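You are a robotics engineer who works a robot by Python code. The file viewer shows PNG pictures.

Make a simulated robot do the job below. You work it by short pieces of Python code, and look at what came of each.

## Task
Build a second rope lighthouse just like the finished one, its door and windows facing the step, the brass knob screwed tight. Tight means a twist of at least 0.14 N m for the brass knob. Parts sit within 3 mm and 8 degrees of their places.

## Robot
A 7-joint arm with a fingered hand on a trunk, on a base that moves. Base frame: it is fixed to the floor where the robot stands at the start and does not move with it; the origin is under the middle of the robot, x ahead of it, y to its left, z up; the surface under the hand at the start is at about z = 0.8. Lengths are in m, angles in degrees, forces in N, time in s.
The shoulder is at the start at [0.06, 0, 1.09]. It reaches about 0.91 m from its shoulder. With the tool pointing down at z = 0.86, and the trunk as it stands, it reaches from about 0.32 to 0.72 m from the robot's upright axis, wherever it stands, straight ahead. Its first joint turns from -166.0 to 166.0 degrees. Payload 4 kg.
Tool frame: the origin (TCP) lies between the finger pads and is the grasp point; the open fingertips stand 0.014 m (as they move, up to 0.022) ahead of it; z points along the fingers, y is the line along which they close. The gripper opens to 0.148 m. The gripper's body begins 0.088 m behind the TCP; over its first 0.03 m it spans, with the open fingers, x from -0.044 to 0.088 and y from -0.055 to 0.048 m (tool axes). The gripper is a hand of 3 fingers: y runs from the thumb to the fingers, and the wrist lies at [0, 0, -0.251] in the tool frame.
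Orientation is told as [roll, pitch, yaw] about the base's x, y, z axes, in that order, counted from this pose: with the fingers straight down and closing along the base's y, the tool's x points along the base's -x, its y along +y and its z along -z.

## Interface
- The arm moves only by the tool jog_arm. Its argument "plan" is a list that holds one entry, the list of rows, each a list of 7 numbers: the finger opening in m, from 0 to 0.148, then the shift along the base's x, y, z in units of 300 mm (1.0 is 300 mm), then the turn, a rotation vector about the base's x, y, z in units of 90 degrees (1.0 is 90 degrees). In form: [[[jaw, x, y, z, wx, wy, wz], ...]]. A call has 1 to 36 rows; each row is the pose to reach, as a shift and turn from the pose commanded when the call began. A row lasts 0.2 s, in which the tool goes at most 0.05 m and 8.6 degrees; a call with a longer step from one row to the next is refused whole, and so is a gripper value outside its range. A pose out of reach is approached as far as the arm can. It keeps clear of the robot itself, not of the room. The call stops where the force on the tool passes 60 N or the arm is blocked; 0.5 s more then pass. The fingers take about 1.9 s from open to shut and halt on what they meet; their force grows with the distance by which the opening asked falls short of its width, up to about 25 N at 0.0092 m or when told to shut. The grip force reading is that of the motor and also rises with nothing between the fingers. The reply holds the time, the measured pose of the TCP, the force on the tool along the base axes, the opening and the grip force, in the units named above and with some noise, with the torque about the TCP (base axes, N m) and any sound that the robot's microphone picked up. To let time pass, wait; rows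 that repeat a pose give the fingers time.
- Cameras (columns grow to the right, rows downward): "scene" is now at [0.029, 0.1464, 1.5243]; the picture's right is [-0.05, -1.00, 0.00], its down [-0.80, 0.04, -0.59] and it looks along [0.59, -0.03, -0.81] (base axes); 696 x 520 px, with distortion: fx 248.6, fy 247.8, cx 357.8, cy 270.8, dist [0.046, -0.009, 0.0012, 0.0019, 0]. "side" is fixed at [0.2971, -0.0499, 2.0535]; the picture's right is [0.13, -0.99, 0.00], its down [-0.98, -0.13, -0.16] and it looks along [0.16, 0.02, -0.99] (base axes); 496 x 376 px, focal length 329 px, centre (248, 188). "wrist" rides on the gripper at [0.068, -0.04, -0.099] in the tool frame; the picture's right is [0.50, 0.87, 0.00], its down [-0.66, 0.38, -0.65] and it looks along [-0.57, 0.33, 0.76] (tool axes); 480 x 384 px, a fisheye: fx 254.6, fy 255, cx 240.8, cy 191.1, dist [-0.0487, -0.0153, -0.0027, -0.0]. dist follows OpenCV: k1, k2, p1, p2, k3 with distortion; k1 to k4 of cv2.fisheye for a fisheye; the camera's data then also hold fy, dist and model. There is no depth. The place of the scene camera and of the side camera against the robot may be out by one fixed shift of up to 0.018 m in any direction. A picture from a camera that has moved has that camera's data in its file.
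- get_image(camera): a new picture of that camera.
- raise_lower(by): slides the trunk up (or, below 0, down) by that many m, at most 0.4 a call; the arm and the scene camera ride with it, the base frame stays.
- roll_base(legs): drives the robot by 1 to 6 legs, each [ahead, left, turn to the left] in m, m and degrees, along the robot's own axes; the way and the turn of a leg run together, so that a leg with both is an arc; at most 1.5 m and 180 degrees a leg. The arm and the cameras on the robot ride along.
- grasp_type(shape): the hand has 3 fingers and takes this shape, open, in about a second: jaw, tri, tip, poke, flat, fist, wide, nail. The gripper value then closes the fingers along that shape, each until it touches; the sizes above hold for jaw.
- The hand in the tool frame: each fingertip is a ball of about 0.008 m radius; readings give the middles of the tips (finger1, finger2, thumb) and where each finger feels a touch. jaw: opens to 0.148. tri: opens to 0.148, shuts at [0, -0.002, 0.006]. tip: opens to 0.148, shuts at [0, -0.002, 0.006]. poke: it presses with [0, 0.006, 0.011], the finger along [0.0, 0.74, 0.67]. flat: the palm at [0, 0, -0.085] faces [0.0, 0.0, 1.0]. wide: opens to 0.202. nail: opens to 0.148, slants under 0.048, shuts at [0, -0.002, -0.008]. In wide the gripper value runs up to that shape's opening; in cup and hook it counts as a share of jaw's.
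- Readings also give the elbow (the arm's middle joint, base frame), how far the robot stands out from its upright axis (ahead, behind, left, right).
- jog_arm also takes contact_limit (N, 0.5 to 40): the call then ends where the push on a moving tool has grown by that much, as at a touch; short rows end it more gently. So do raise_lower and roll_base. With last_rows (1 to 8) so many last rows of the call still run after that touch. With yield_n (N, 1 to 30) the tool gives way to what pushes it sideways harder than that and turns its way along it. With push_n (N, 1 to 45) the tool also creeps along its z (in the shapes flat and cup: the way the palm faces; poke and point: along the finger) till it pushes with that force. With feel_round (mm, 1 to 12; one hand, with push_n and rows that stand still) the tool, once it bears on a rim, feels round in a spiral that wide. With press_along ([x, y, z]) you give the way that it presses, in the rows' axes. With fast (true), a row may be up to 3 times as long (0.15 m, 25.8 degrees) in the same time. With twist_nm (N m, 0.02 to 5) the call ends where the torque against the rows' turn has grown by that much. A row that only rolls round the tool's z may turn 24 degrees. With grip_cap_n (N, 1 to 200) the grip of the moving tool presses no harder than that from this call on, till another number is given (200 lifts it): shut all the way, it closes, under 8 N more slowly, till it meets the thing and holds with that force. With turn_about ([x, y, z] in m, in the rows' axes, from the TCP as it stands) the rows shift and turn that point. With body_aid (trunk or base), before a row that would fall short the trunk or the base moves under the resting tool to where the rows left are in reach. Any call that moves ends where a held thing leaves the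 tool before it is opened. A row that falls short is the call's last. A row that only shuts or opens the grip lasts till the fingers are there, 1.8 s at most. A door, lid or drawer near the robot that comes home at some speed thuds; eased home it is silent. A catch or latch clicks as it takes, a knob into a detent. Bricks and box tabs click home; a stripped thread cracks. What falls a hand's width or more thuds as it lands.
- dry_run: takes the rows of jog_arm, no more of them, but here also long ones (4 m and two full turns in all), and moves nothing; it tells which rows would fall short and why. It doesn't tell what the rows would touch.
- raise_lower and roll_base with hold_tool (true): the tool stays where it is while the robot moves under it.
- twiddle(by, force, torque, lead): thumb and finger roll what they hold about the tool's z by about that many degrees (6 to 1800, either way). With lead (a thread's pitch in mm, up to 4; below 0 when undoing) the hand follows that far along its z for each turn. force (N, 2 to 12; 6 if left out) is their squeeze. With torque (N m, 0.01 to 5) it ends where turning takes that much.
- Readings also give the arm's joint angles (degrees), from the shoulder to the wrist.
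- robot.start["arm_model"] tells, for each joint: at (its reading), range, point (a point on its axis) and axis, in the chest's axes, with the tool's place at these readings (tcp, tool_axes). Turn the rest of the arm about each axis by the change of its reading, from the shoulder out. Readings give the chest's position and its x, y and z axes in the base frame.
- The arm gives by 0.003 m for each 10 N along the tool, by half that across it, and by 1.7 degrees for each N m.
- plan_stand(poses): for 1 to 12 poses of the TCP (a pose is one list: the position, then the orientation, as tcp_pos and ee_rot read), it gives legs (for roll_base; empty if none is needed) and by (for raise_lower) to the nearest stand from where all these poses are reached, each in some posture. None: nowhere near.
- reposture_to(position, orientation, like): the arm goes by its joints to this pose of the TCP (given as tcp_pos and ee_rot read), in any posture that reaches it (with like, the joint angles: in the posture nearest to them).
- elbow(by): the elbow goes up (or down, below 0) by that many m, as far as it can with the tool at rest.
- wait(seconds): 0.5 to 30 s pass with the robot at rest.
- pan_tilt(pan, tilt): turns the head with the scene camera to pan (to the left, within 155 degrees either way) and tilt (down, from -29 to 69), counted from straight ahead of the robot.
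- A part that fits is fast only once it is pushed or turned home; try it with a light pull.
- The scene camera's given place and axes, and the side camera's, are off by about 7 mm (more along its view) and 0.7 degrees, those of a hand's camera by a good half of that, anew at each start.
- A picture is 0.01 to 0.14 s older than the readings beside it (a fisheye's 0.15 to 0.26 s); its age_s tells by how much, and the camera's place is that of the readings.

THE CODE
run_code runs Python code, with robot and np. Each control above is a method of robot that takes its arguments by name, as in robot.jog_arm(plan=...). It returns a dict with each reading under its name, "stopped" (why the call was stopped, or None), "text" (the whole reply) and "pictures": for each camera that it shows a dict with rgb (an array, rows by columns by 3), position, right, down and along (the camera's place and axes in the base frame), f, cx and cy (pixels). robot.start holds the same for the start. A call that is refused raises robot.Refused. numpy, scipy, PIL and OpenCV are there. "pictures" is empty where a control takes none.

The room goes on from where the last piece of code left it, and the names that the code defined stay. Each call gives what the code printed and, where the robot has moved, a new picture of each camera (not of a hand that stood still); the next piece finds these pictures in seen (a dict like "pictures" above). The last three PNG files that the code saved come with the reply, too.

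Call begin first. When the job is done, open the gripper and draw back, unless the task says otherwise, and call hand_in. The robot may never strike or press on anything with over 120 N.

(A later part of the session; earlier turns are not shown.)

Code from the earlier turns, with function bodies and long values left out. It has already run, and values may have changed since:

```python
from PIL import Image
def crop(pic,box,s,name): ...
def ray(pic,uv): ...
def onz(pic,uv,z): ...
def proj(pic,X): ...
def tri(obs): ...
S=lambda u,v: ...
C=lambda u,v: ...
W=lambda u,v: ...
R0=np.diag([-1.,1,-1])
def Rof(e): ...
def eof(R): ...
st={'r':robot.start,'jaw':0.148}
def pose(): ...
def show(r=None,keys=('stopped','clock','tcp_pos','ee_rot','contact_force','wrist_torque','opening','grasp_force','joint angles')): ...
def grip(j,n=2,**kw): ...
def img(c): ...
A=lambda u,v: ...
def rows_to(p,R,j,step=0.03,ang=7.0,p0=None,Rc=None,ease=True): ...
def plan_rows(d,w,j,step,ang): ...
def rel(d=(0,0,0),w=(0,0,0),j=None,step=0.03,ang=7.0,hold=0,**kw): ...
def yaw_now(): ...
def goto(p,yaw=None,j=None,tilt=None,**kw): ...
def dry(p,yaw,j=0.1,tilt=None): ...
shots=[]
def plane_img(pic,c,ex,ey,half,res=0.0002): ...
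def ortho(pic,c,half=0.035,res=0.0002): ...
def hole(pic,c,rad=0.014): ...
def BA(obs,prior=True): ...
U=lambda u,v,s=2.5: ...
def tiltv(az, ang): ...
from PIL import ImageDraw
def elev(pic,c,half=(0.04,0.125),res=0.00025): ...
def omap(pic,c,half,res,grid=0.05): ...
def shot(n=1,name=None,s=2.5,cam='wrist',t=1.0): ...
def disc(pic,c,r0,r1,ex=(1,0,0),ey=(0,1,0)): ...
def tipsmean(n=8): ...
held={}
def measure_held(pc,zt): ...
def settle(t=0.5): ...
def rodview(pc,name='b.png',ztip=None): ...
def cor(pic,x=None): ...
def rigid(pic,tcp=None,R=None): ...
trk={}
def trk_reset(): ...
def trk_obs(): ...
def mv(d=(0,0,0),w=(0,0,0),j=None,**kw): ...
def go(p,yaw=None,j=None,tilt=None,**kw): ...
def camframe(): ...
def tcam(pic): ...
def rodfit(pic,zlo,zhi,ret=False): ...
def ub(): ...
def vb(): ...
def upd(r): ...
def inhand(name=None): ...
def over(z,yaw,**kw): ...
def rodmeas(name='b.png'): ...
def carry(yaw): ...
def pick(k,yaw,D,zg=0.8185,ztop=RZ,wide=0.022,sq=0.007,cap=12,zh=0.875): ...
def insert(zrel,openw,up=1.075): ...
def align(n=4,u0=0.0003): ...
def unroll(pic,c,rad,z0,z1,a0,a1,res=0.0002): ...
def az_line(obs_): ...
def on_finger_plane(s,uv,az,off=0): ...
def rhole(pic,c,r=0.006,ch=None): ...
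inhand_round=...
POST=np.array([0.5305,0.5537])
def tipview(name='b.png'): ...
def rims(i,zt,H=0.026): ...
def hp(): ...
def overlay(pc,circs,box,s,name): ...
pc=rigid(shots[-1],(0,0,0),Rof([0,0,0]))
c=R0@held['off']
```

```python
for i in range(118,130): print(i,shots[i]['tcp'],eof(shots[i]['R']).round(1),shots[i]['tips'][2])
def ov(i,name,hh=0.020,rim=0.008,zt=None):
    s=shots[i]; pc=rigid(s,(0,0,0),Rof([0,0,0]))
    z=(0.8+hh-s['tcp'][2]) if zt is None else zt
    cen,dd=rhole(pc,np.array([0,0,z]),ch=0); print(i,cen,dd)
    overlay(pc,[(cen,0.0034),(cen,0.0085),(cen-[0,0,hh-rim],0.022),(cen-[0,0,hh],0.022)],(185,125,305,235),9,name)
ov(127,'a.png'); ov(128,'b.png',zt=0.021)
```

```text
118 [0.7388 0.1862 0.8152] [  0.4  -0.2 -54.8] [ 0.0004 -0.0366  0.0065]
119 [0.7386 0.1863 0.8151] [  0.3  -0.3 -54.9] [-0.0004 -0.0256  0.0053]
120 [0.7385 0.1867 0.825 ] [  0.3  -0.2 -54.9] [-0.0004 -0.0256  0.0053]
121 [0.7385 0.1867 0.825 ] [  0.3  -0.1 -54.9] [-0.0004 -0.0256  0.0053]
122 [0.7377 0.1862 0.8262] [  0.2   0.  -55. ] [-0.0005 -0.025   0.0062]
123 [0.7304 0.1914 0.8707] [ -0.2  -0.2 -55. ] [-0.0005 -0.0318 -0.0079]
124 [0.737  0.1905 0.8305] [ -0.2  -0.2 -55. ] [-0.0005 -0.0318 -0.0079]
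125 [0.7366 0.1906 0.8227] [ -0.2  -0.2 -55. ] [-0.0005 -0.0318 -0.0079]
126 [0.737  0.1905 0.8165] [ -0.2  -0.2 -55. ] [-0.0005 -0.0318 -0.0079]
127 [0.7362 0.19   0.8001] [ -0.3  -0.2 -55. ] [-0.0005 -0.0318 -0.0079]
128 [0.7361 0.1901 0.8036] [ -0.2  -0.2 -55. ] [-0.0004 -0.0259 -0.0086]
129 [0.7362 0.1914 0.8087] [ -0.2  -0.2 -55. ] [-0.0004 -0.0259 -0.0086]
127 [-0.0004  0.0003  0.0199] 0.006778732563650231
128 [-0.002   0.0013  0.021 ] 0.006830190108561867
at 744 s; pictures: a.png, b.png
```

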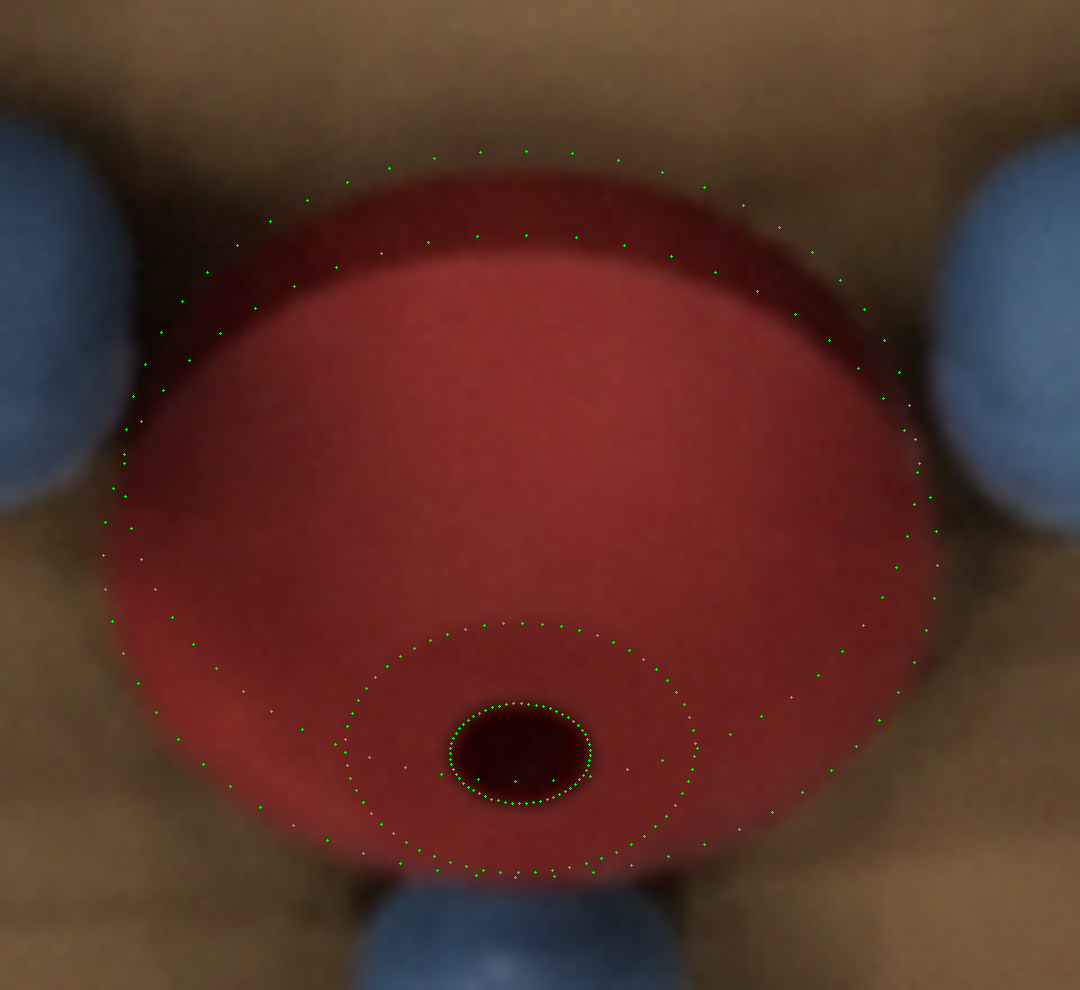

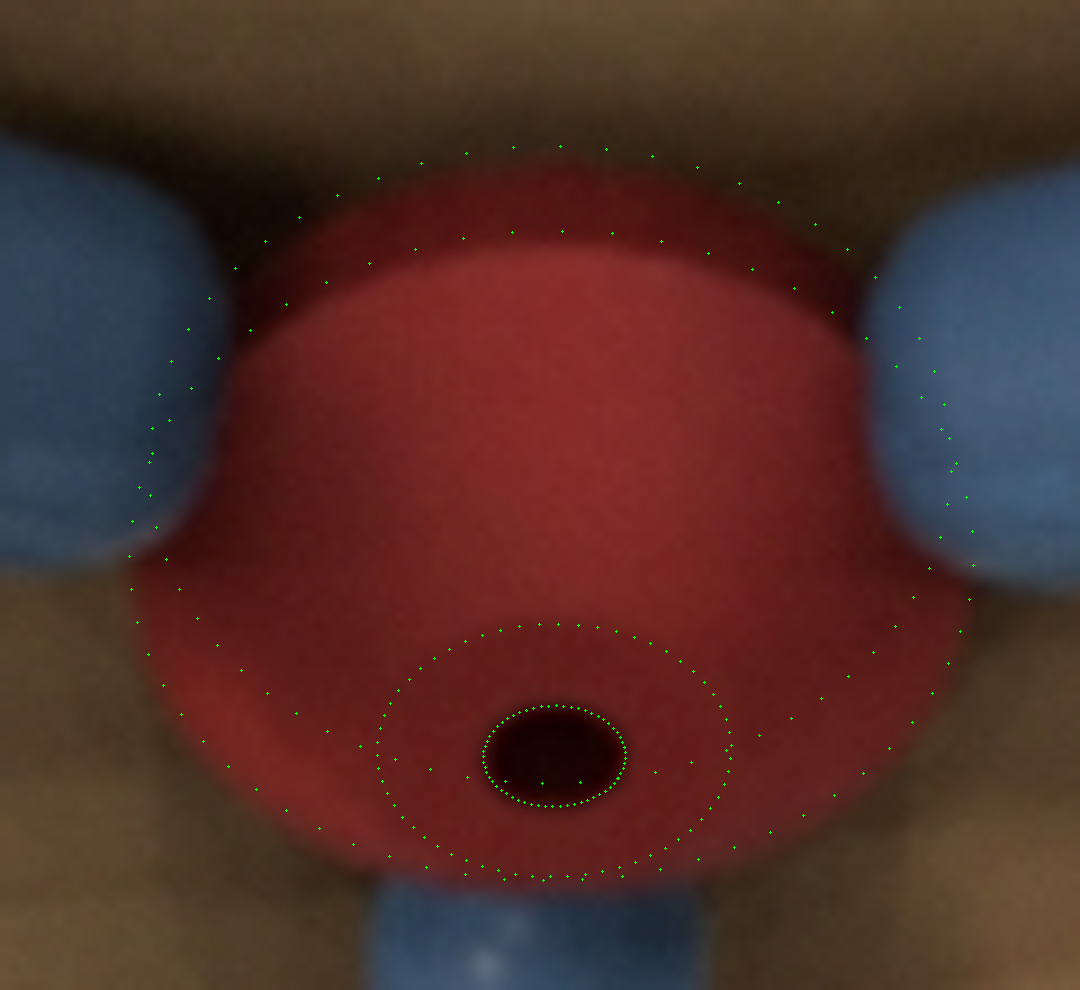

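```python
held['zt']=-0.0198
over(1.085,-55,step=0.004)
pc,cen=inhand_round(ch=0)
over(1.085,-55,step=0.004,hold=1)
shot(t=1.0)
def rings(name='b.png',L=((1.0045,0.016),(0.9788,0.027))):
    s=shots[-1]; pc=rigid(s,trk['p'],trk['R']); ims=[]
    pc['rgb']=(255*np.clip(s['rgb']/160.,0,1)**0.7).astype(np.uint8)
    h=trk['p']+trk['R']@held['off']
    for z,r_ in L:
        res=0.00007 if r_<0.02 else 0.00011; half=res*300
        im,X=plane_img(pc,(h[0],h[1],z),vb()*[1,1,0],ub()*[1,1,0],half,res); I=Image.fromarray(im); d=ImageDraw.Draw(I); k=r_/res
        for t in np.radians(np.arange(0,360,6)): d.ellipse([300+k*np.cos(t)-1,300+k*np.sin(t)-1,300+k*np.cos(t)+1,300+k*np.sin(t)+1],fill=(0,255,0))
        k=0.003/res
        for t in np.radians(np.arange(0,360,20)): d.ellipse([300+k*np.cos(t)-1,300+k*np.sin(t)-1,300+k*np.cos(t)+1,300+k*np.sin(t)+1],fill=(0,255,0))
        ims.append(np.array(I)[:600,:600])
    Image.fromarray(np.hstack(ims)).save(name); print('hole at',h)
rings(); tipview('c.png')
```

```text
shot 148 [0.5312 0.5518 1.0847] [  0.   0. -55.]
in hand: u,v (mm) -0.01 1.97 dia 6.91
shot 149 [0.531  0.5528 1.0841] [  0.   0. -55.]
hole at [0.5307 0.5538 1.1047]
hole at [0.5307 0.5538 1.1047] (picture: right=+v, up=+u)
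at 746 s; pictures: scene, wrist, side, b.png, c.png
```

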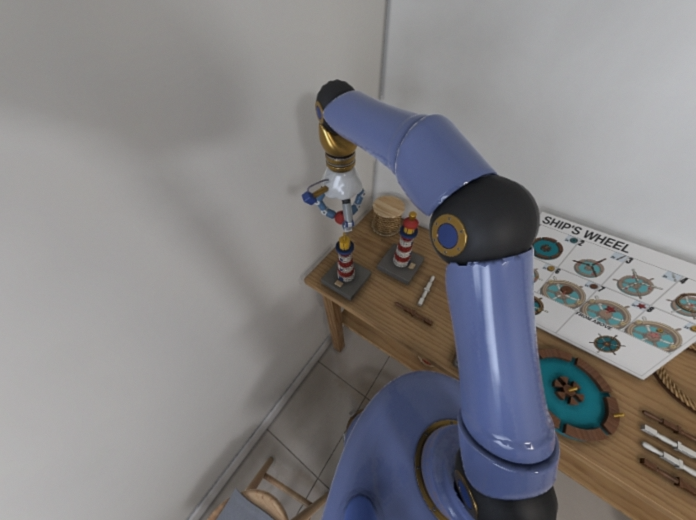

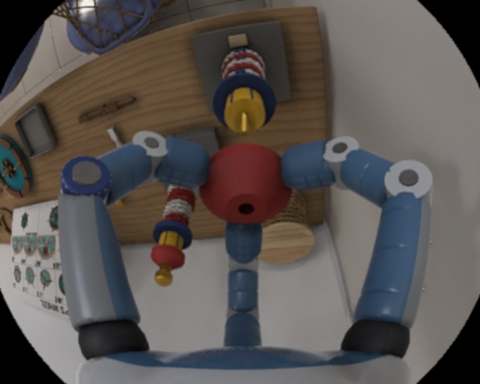

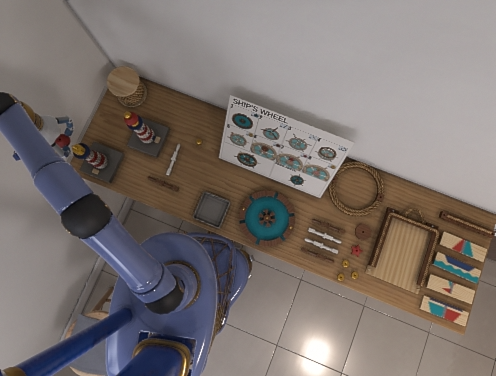

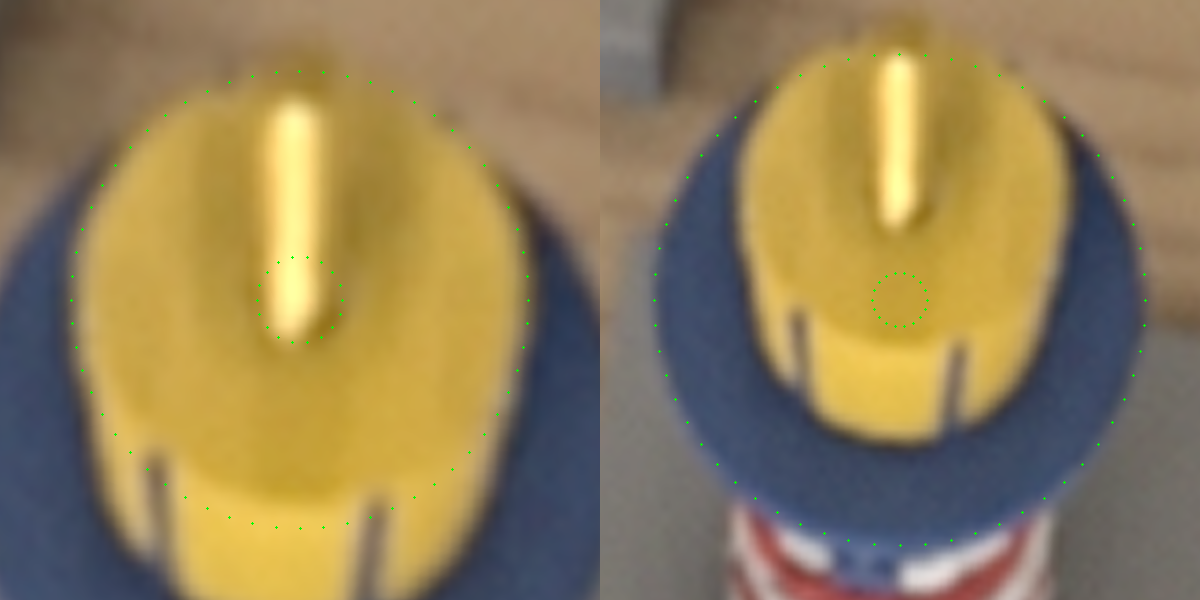

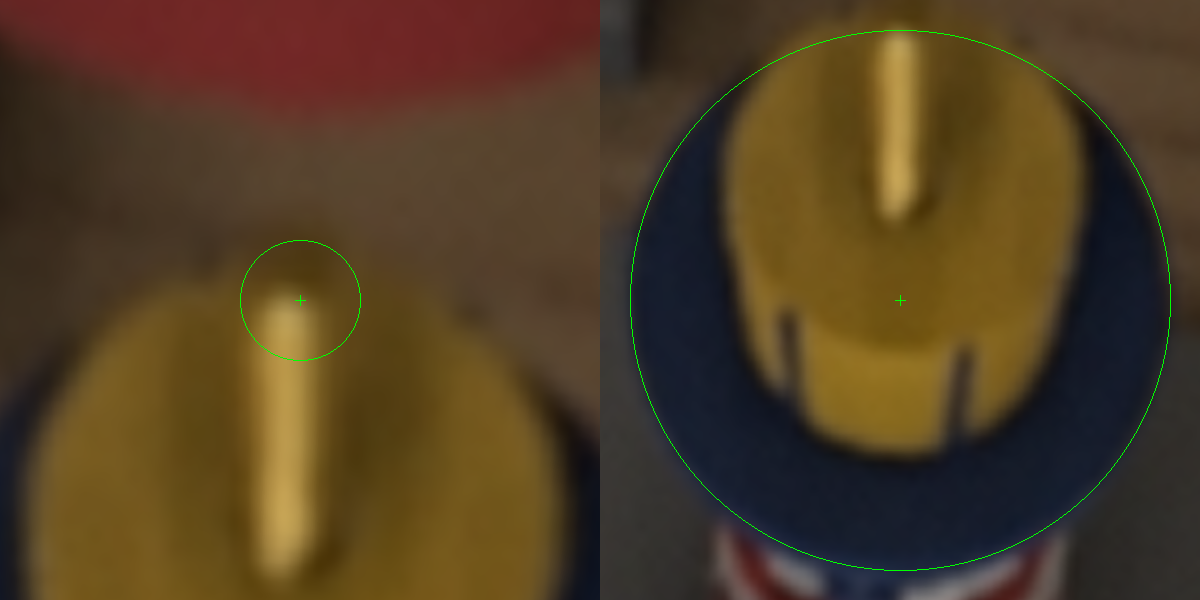

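```python
mv(0.0006*ub(),hold=1)
mv((0,0,1.042-trk['p'][2]),step=0.006,hold=1)
shot(t=0.8); print(hp(),trk['p'])
r=mv((0,0,1.026-trk['p'][2]),step=0.0007,contact_limit=2.0)
show(); shot(t=0.8,name='a.png'); print(hp(),st['r']['mean force'] if 'mean force' in st['r'] else '',st['r']['touch'])
```

```text
shot 150 [0.5313 0.5518 1.0416] [  0.   0. -55.]
(np.float64(245.2885738115096), np.float64(208.24979149291076)) [0.5306 0.5519 1.0419]
stopped=None; clock=755.1; tcp_pos=[0.5293, 0.5513, 1.0261]; ee_rot=[0.0, -0.1, -55.0]; contact_force=[-0.8, -0.4, -1.0]; wrist_torque=[0.01, -0.01, 0.0]; opening=0.0384; grasp_force=5.2; joint angles=[-33.8, 37.6, 17.4, 71.2, -11.0, 72.8, 15.8]
shot 151 [0.5294 0.5513 1.0263] [  0.   0. -55.]
(np.float64(245.41111534069282), np.float64(208.32965359725924)) [-0.18, -0.26, -0.02] [[0.0178, 0.0106, -0.009], [-0.0172, 0.0121, -0.0081], [0.0018, -0.0206, -0.0081]]
at 756 s; pictures: scene, wrist, side, a.png
```

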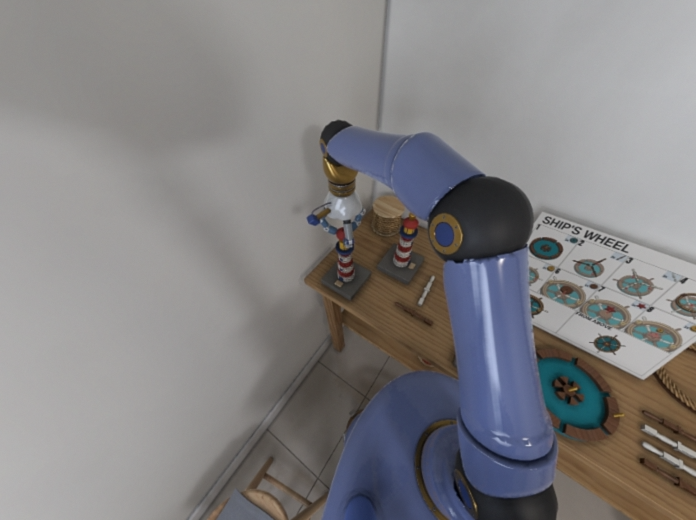

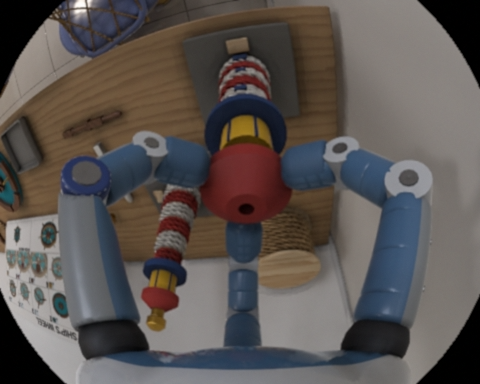

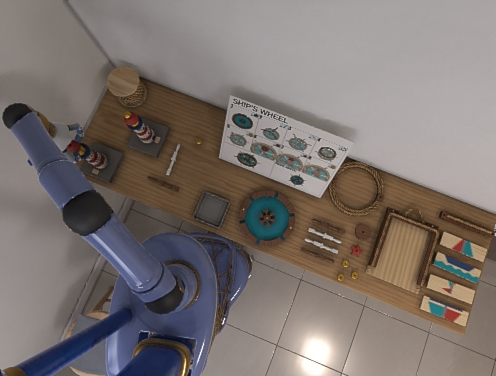

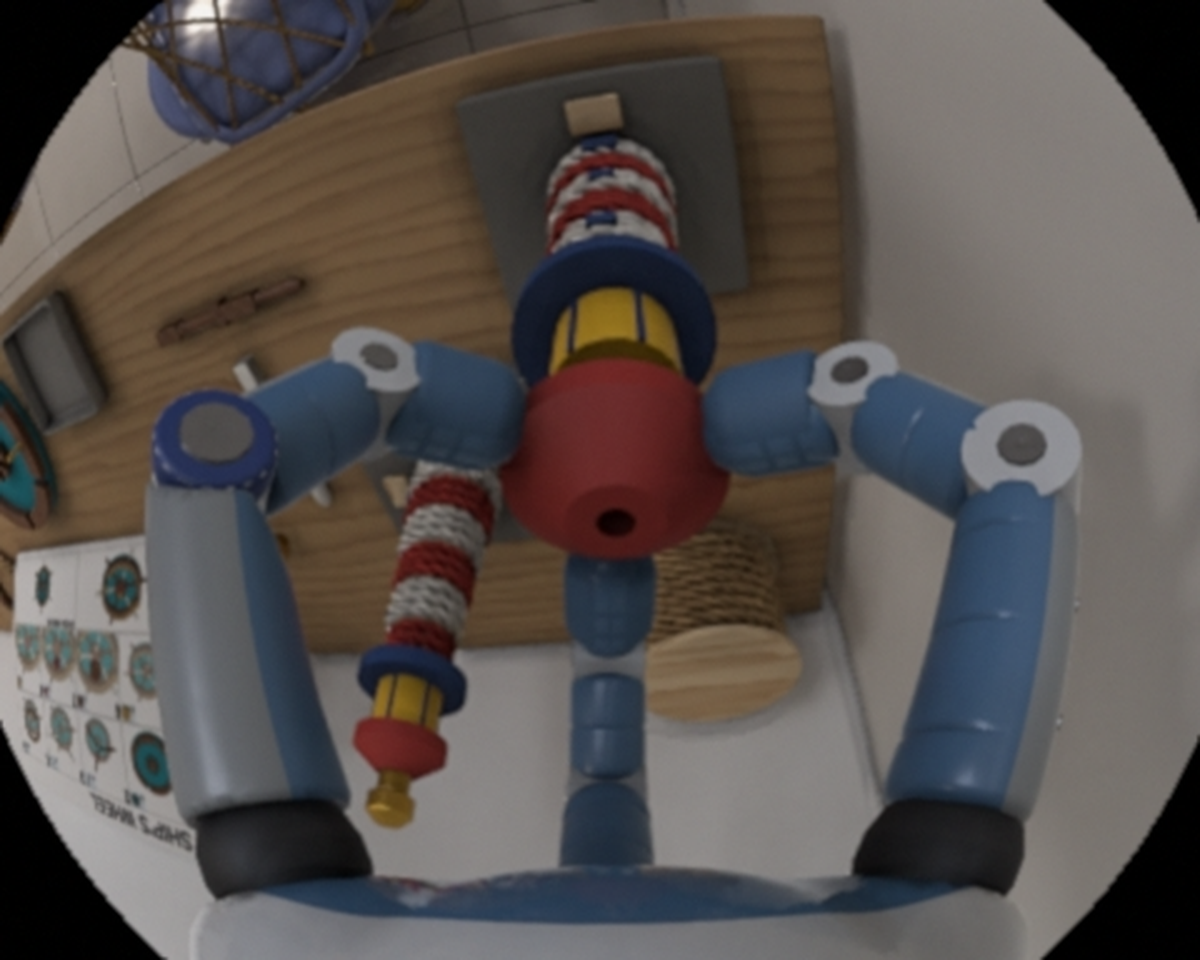

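```python
r=mv((0,0,1.001-trk['p'][2]),step=0.0008,contact_limit=2.0)
show(); shot(t=0.8,name='a.png'); print(hp(),st['r']['mean force'],st['r']['touch'])
```

```text
STOPPED: stopped in row 32: the force on the tool changed by as much as was asked; the commanded pose now lies on the row's line, as far along as the tool got
stopped=stopped in row 32: the force on the tool changed by as much as was asked; the commanded pose now lies on the row's line, as far along as the tool got; clock=763.3; tcp_pos=[0.5307, 0.5515, 1.0057]; ee_rot=[0.0, 0.0, -55.0]; contact_force=[0.8, 0.3, 0.2]; wrist_torque=[0.01, 0.0, 0.0]; opening=0.0388; grasp_force=4.6; joint angles=[-33.8, 38.7, 17.1, 73.3, -11.3, 69.7, 16.0]
shot 152 [0.5307 0.5515 1.0057] [  0.   0. -55.]
(np.float64(248.9800469483568), np.float64(210.04342723004694)) [0.18, 0.0, 0.63] [[0.0173, 0.0105, -0.0089], [-0.0171, 0.0122, -0.0084], [0.0022, -0.021, -0.0077]]
at 764 s; pictures: scene, wrist, side, a.png
```

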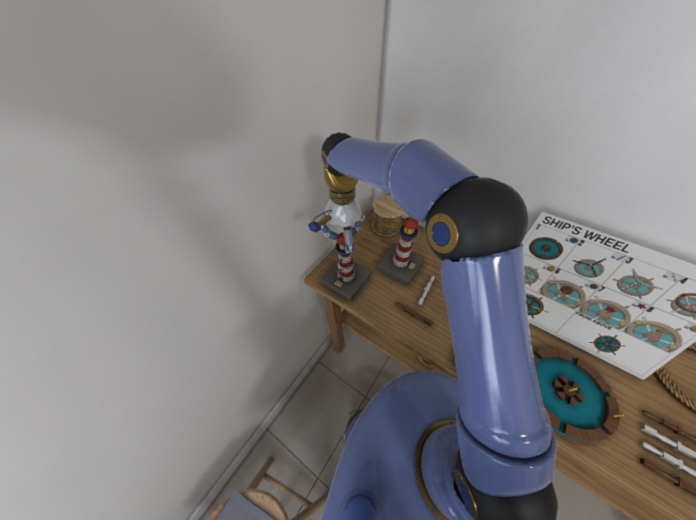

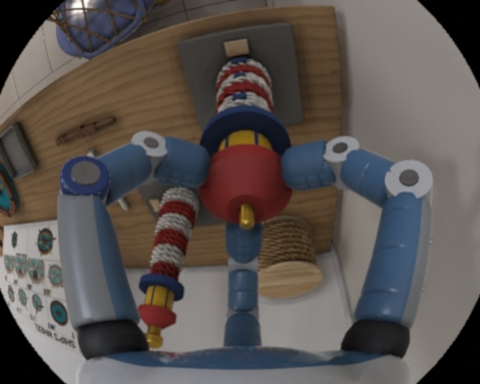

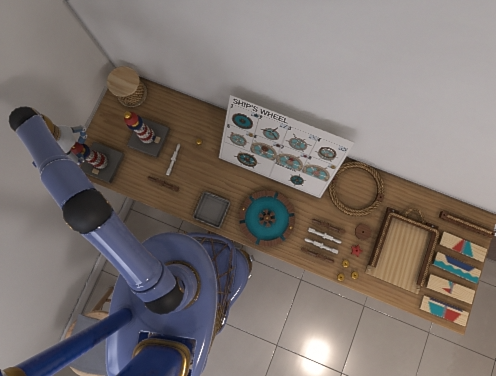

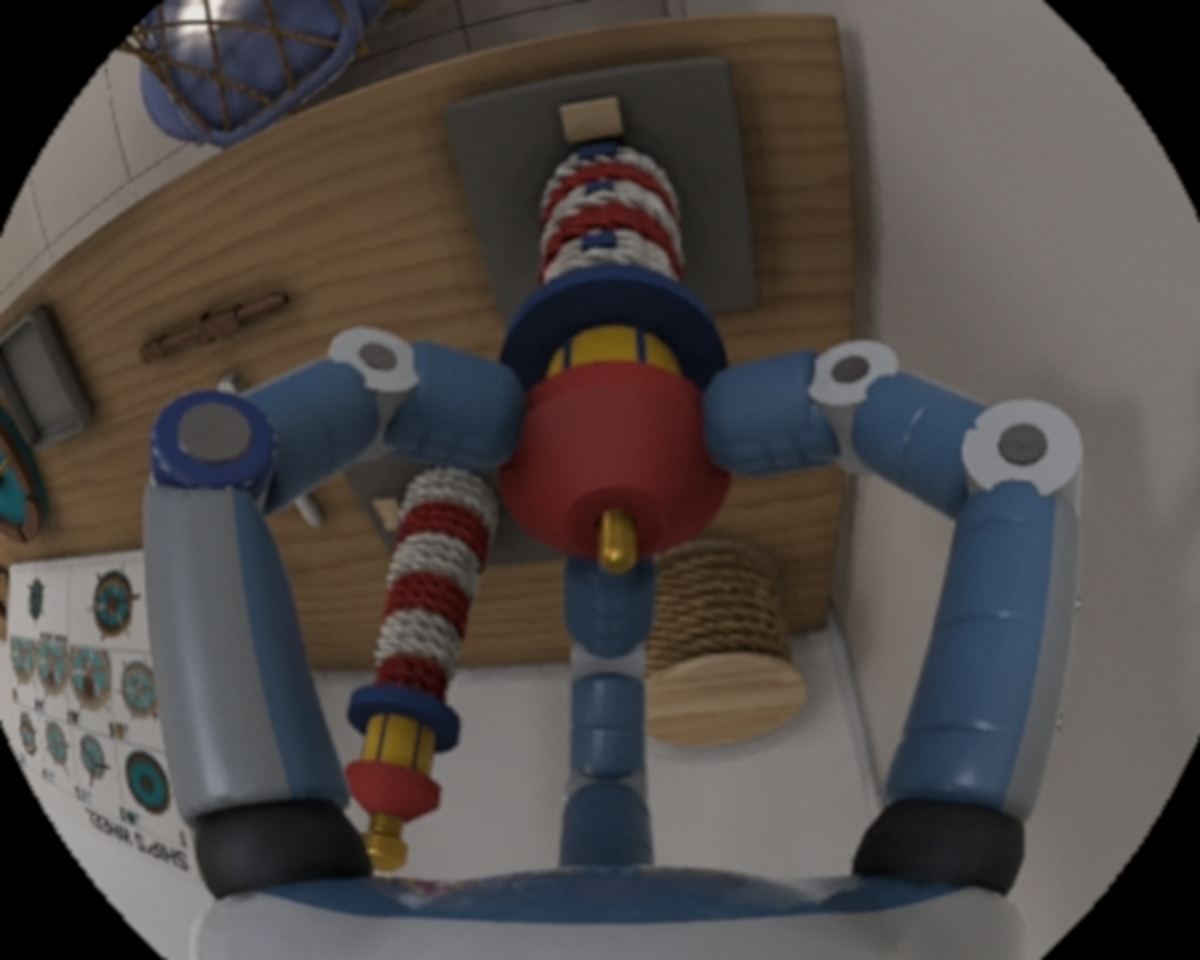

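```python
grip(0.056,3); show()
shot(t=0.8,name='a.png')
mv((0,0,0.015),step=0.005,hold=1); shot(t=0.8)
mv((0,0,0.020),step=0.005,hold=1); shot(t=0.8)
mv((0,0,0.020),step=0.005,hold=1); shot(t=0.8,name='b.png')
print(trk['p'])
```

```text
stopped=None; clock=765.8; tcp_pos=[0.5307, 0.5515, 1.0055]; ee_rot=[0.0, 0.0, -55.0]; contact_force=[-0.1, 0.6, 0.1]; wrist_torque=[0.0, 0.02, 0.01]; opening=0.0554; grasp_force=0.0; joint angles=[-33.8, 38.7, 17.1, 73.3, -11.3, 69.7, 16.0]
shot 153 [0.5307 0.5515 1.0055] [  0.   0. -55.]
shot 154 [0.5312 0.5519 1.02  ] [  0.   0. -55.]
shot 155 [0.5307 0.5512 1.0399] [  0.   0. -55.]
shot 156 [0.5298 0.552  1.0585] [  0.   0. -55.]
[0.5305 0.5516 1.0599]
at 773 s; pictures: scene, wrist, side, a.png, b.png
```

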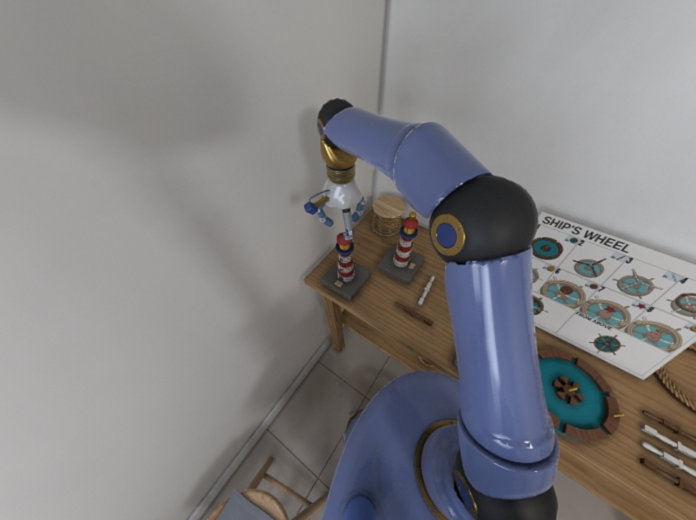

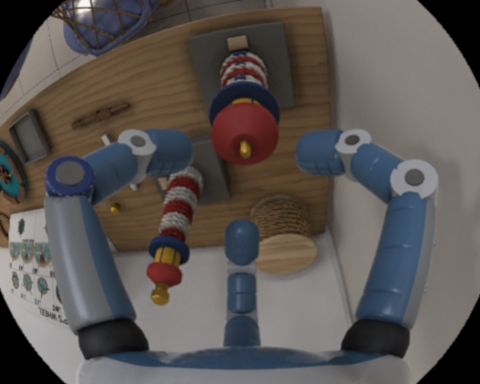

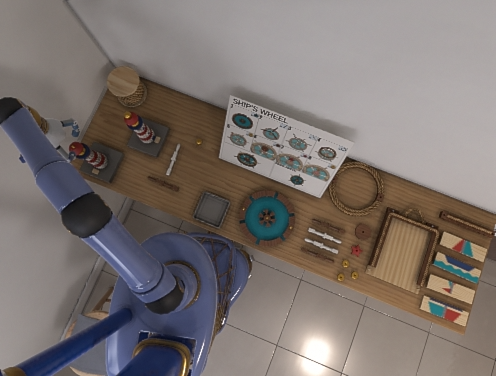

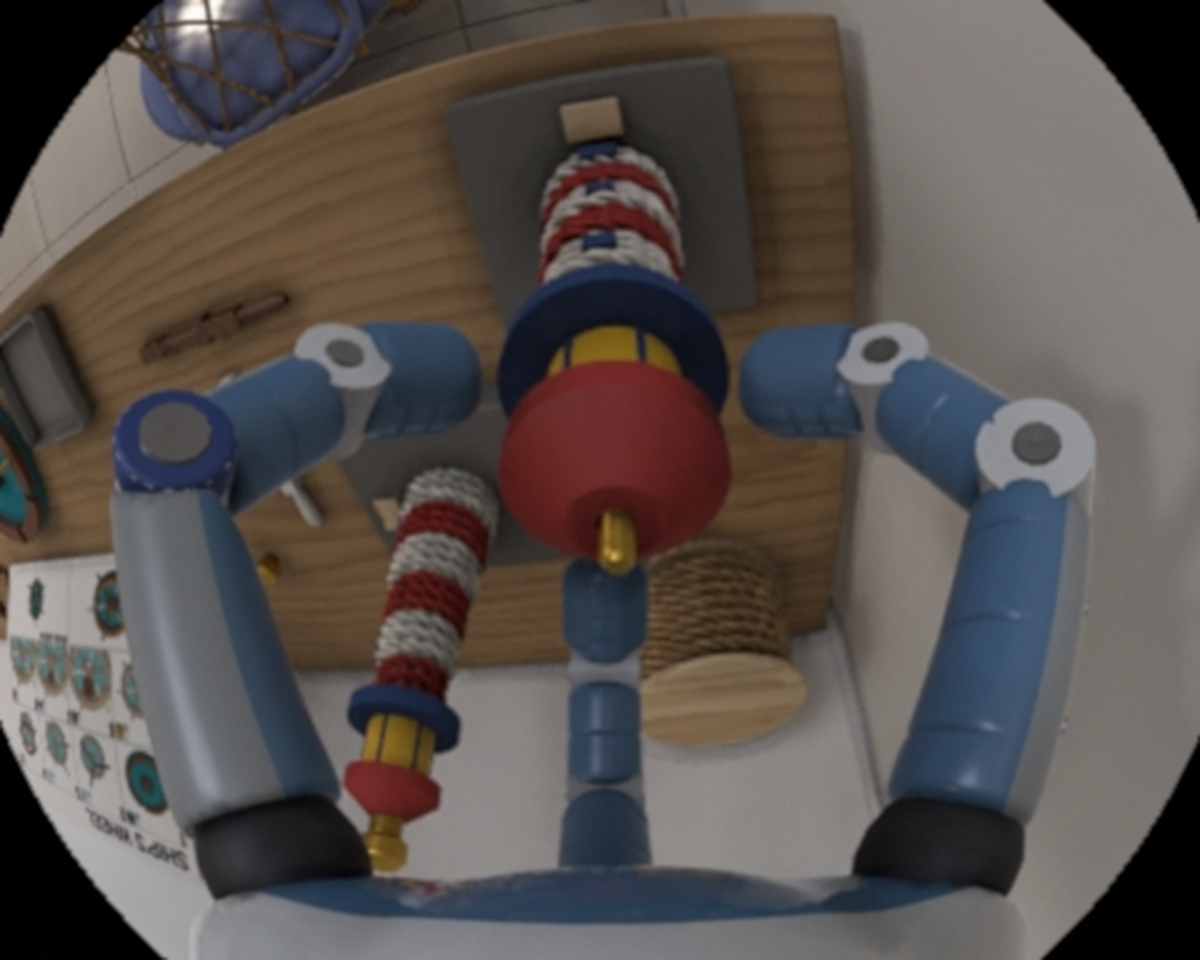

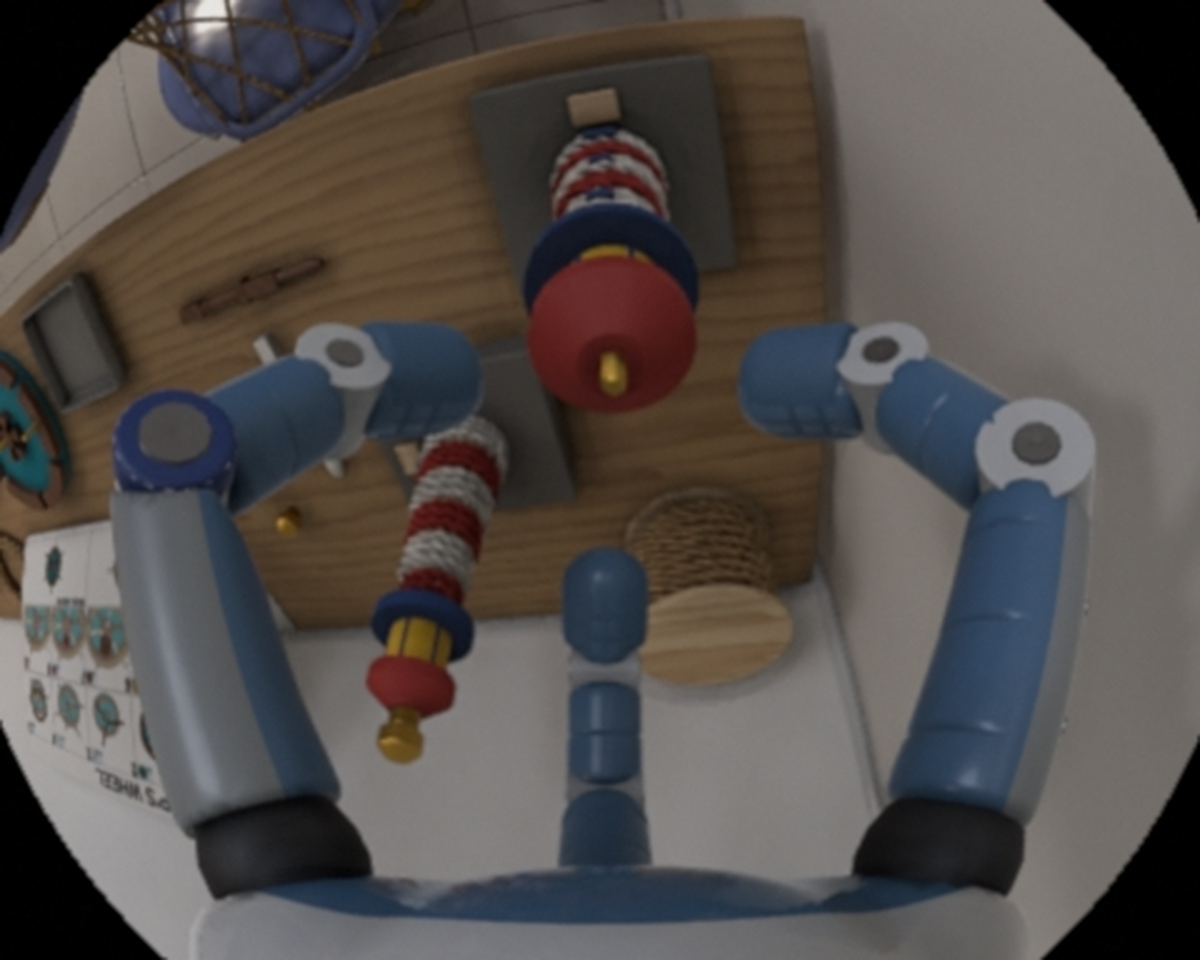

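```python
go((POST[0],POST[1],1.10),-55,step=0.02)
go((0.50,0.40,1.10),-55); go((0.55,0.22,1.0),-55)
r=upd(robot.grasp_type(shape='tip')); print(r['text'])
grip(0.045,4); trk_reset(); print(st['r']['fingertips'],st['r']['opening'])
go((0.6625,0.195,0.90),-55)
go((0.6625,0.195,0.86),-55,step=0.01,hold=1)
pc=shot(name='a.png')
```

```text
clock: 779.5
tcp_pos: [0.5488, 0.2208, 1.0007]
ee_rot: [0.0, 0.0, -55.0]
contact_force: [-0.1, -0.4, 0.5]
wrist_torque: [0.01, 0.02, -0.03]
opening: 0.1384
grasp_force: 0.1
shape: tip
fingertips: [[0.0699, 0.0413, 0.0054], [-0.0691, 0.0402, 0.0068], [0.0007, -0.0813, 0.006]]
joint angles: [-0.9, 16.7, 7.3, 108.2, -2.5, 55.3, -26.0]
elbow: [0.27, 0.1778, 1.4026]
trunk travel left (down, up): [-0.528, 0.062]
robot x, y, heading: [0.0755, 0.1701, -0.1]
stands out: [0.559, 0.331, 0.342, 0.302]
chest position: [0.0753, 0.1695, 1.0932]
chest axes: [[1.0, -0.0048, -0.0001], [0.0048, 1.0, -0.0001], [0.0001, 0.0001, 1.0]]
head pan, tilt: [19.9, 55.0]
[[0.026, 0.0154, 0.0059], [-0.0268, 0.0146, 0.0054], [-0.0004, -0.0305, 0.0059]] 0.0441
shot 157 [0.6621 0.1938 0.8605] [  0.   0. -55.]
at 787 s; pictures: scene, wrist, side, a.png
```

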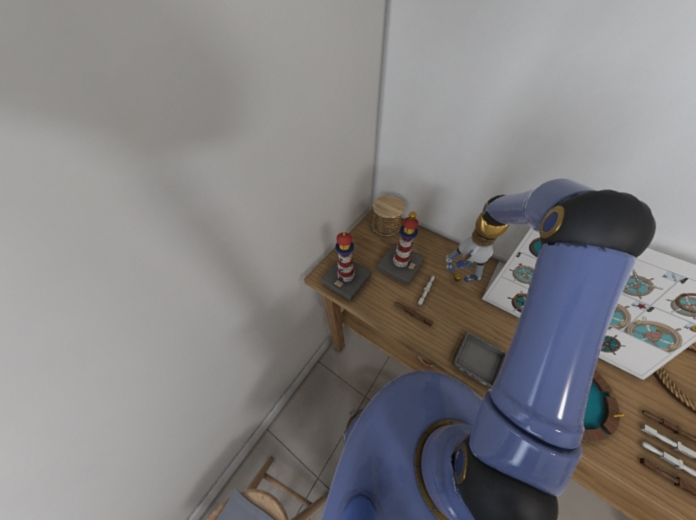

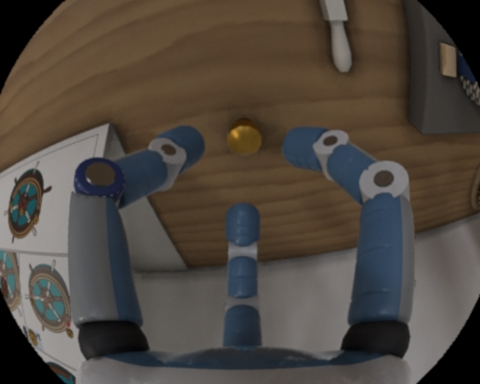

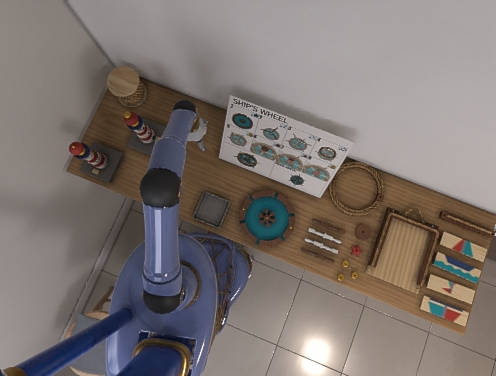

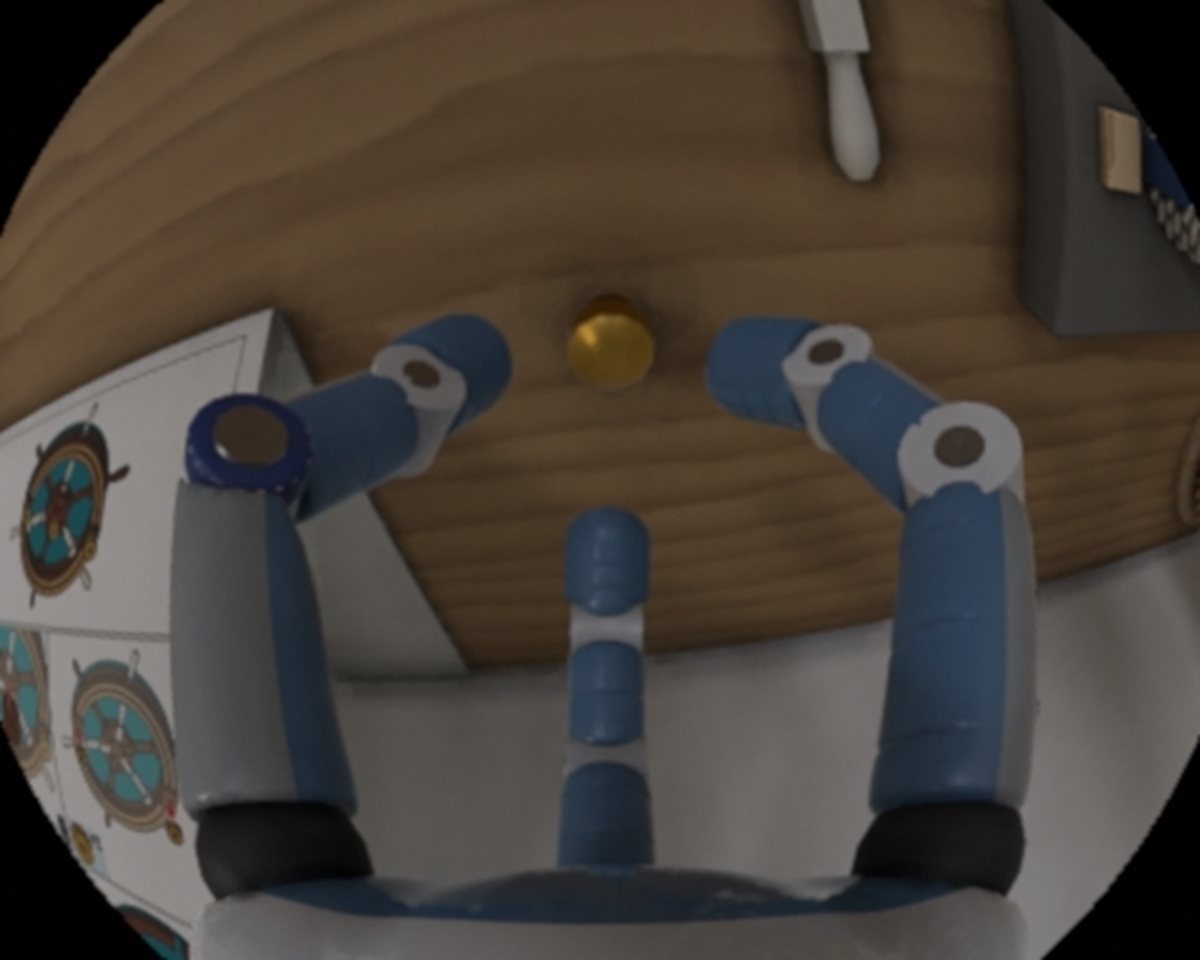

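```python
go((0.6625,0.195,0.835),-55,step=0.005,hold=1)
shot(name='a.png')
def knobview(c,name='b.png',z0=0.8,box=None):
    s=shots[-1]; pc=rigid(s,trk['p'],trk['R'])
    q=proj(pc,(c[0],c[1],z0+0.012))[0]; box=(int(q[0])-36,int(q[1])-36,int(q[0])+36,int(q[1])+36)
    overlay(pc,[((c[0],c[1],z0),0.007),((c[0],c[1],z0+0.010),0.0105),((c[0],c[1],z0+0.018),0.0105)],box,12,name)
    return pc
KN=np.array([0.6625,0.195]); pc=knobview(KN); print(trk['p'])
```

```text
shot 158 [0.6643 0.1943 0.836 ] [  0.   0. -55.]
[0.663  0.1948 0.8352]
at 790 s; pictures: scene, wrist, side, a.png, b.png
```

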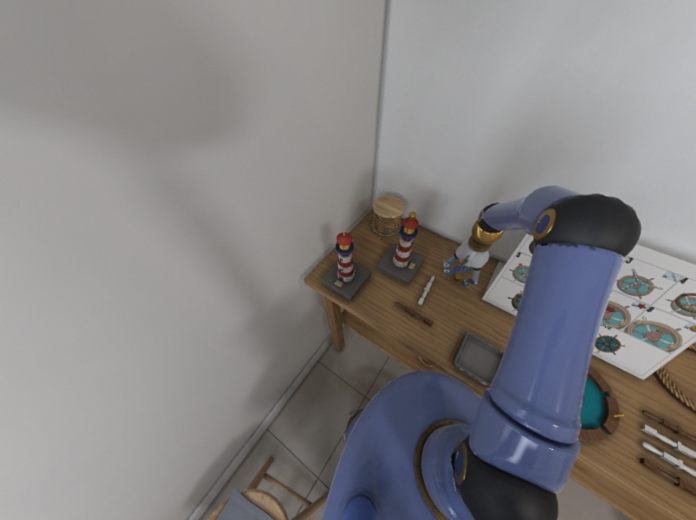

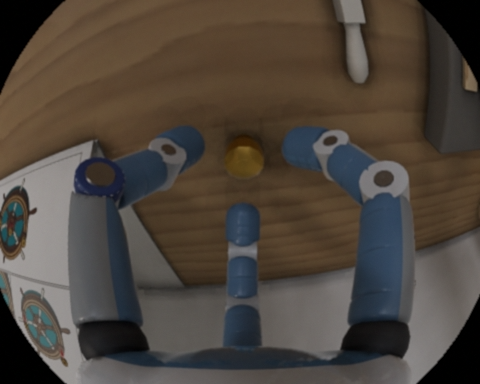

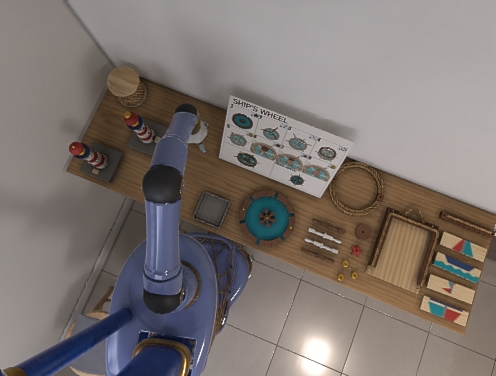

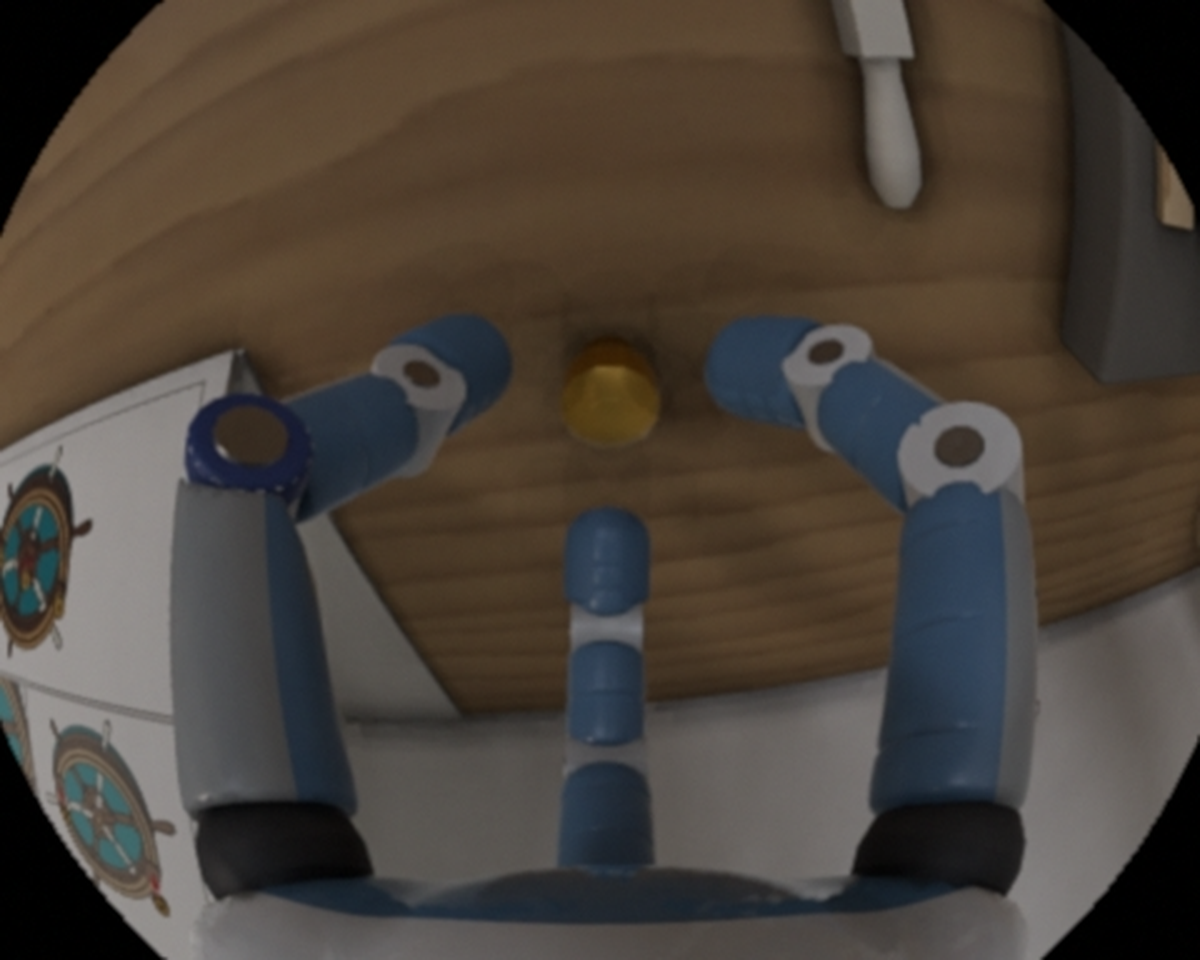

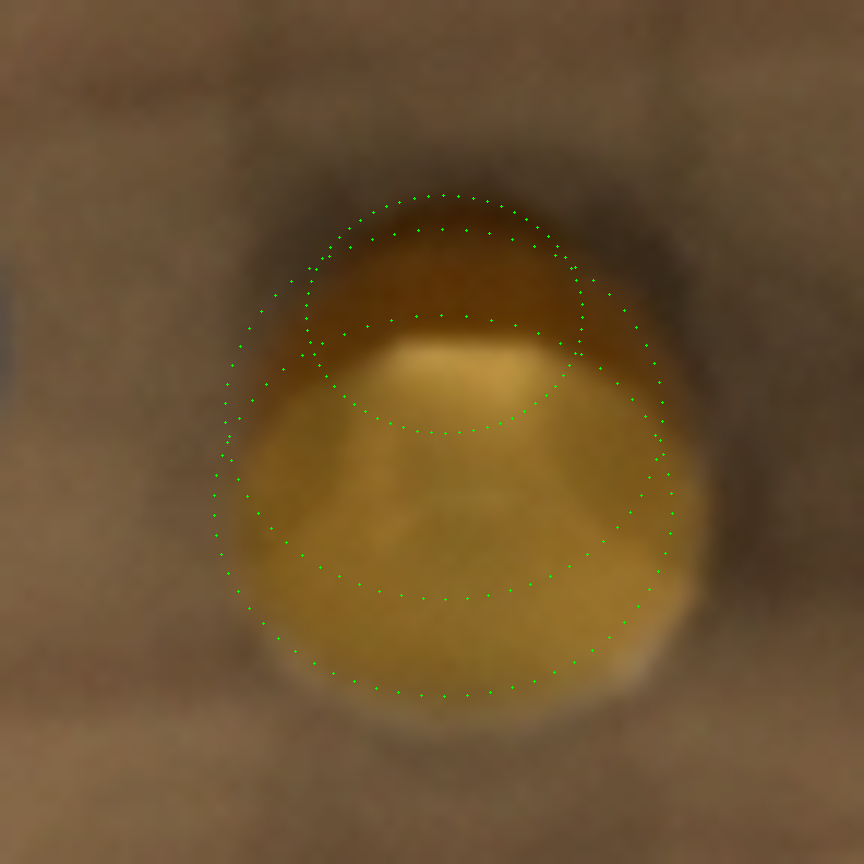

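```python
KN=KN+(0.0011*ub()+0.00115*vb())[:2]; print(KN)
tgt=KN-(0.0002*ub()+0.0010*vb())[:2]
go((tgt[0],tgt[1],0.8205),-55,j=0.030,step=0.003,hold=2)
shot(name='a.png'); print(st['r']['fingertips'],st['r']['opening'],trk['p'])
pc=knobview(KN)
T,c,rr=tipsmean(4); print(T,c,rr)
```

```text
[0.664  0.1956]
shot 159 [0.664  0.1949 0.82  ] [  0.   0. -55.]
[[0.0202, 0.0113, 0.0065], [-0.0206, 0.0111, 0.0058], [0.0003, -0.0223, 0.007]] 0.0297 [0.6635 0.1948 0.8204]
[[ 0.0202  0.0113  0.0065]
 [-0.0206  0.0111  0.0058]
 [ 0.0003 -0.0223  0.007 ]] [-0.0001  0.0007] 0.022962909405966972
at 795 s; pictures: scene, wrist, side, a.png, b.png
```

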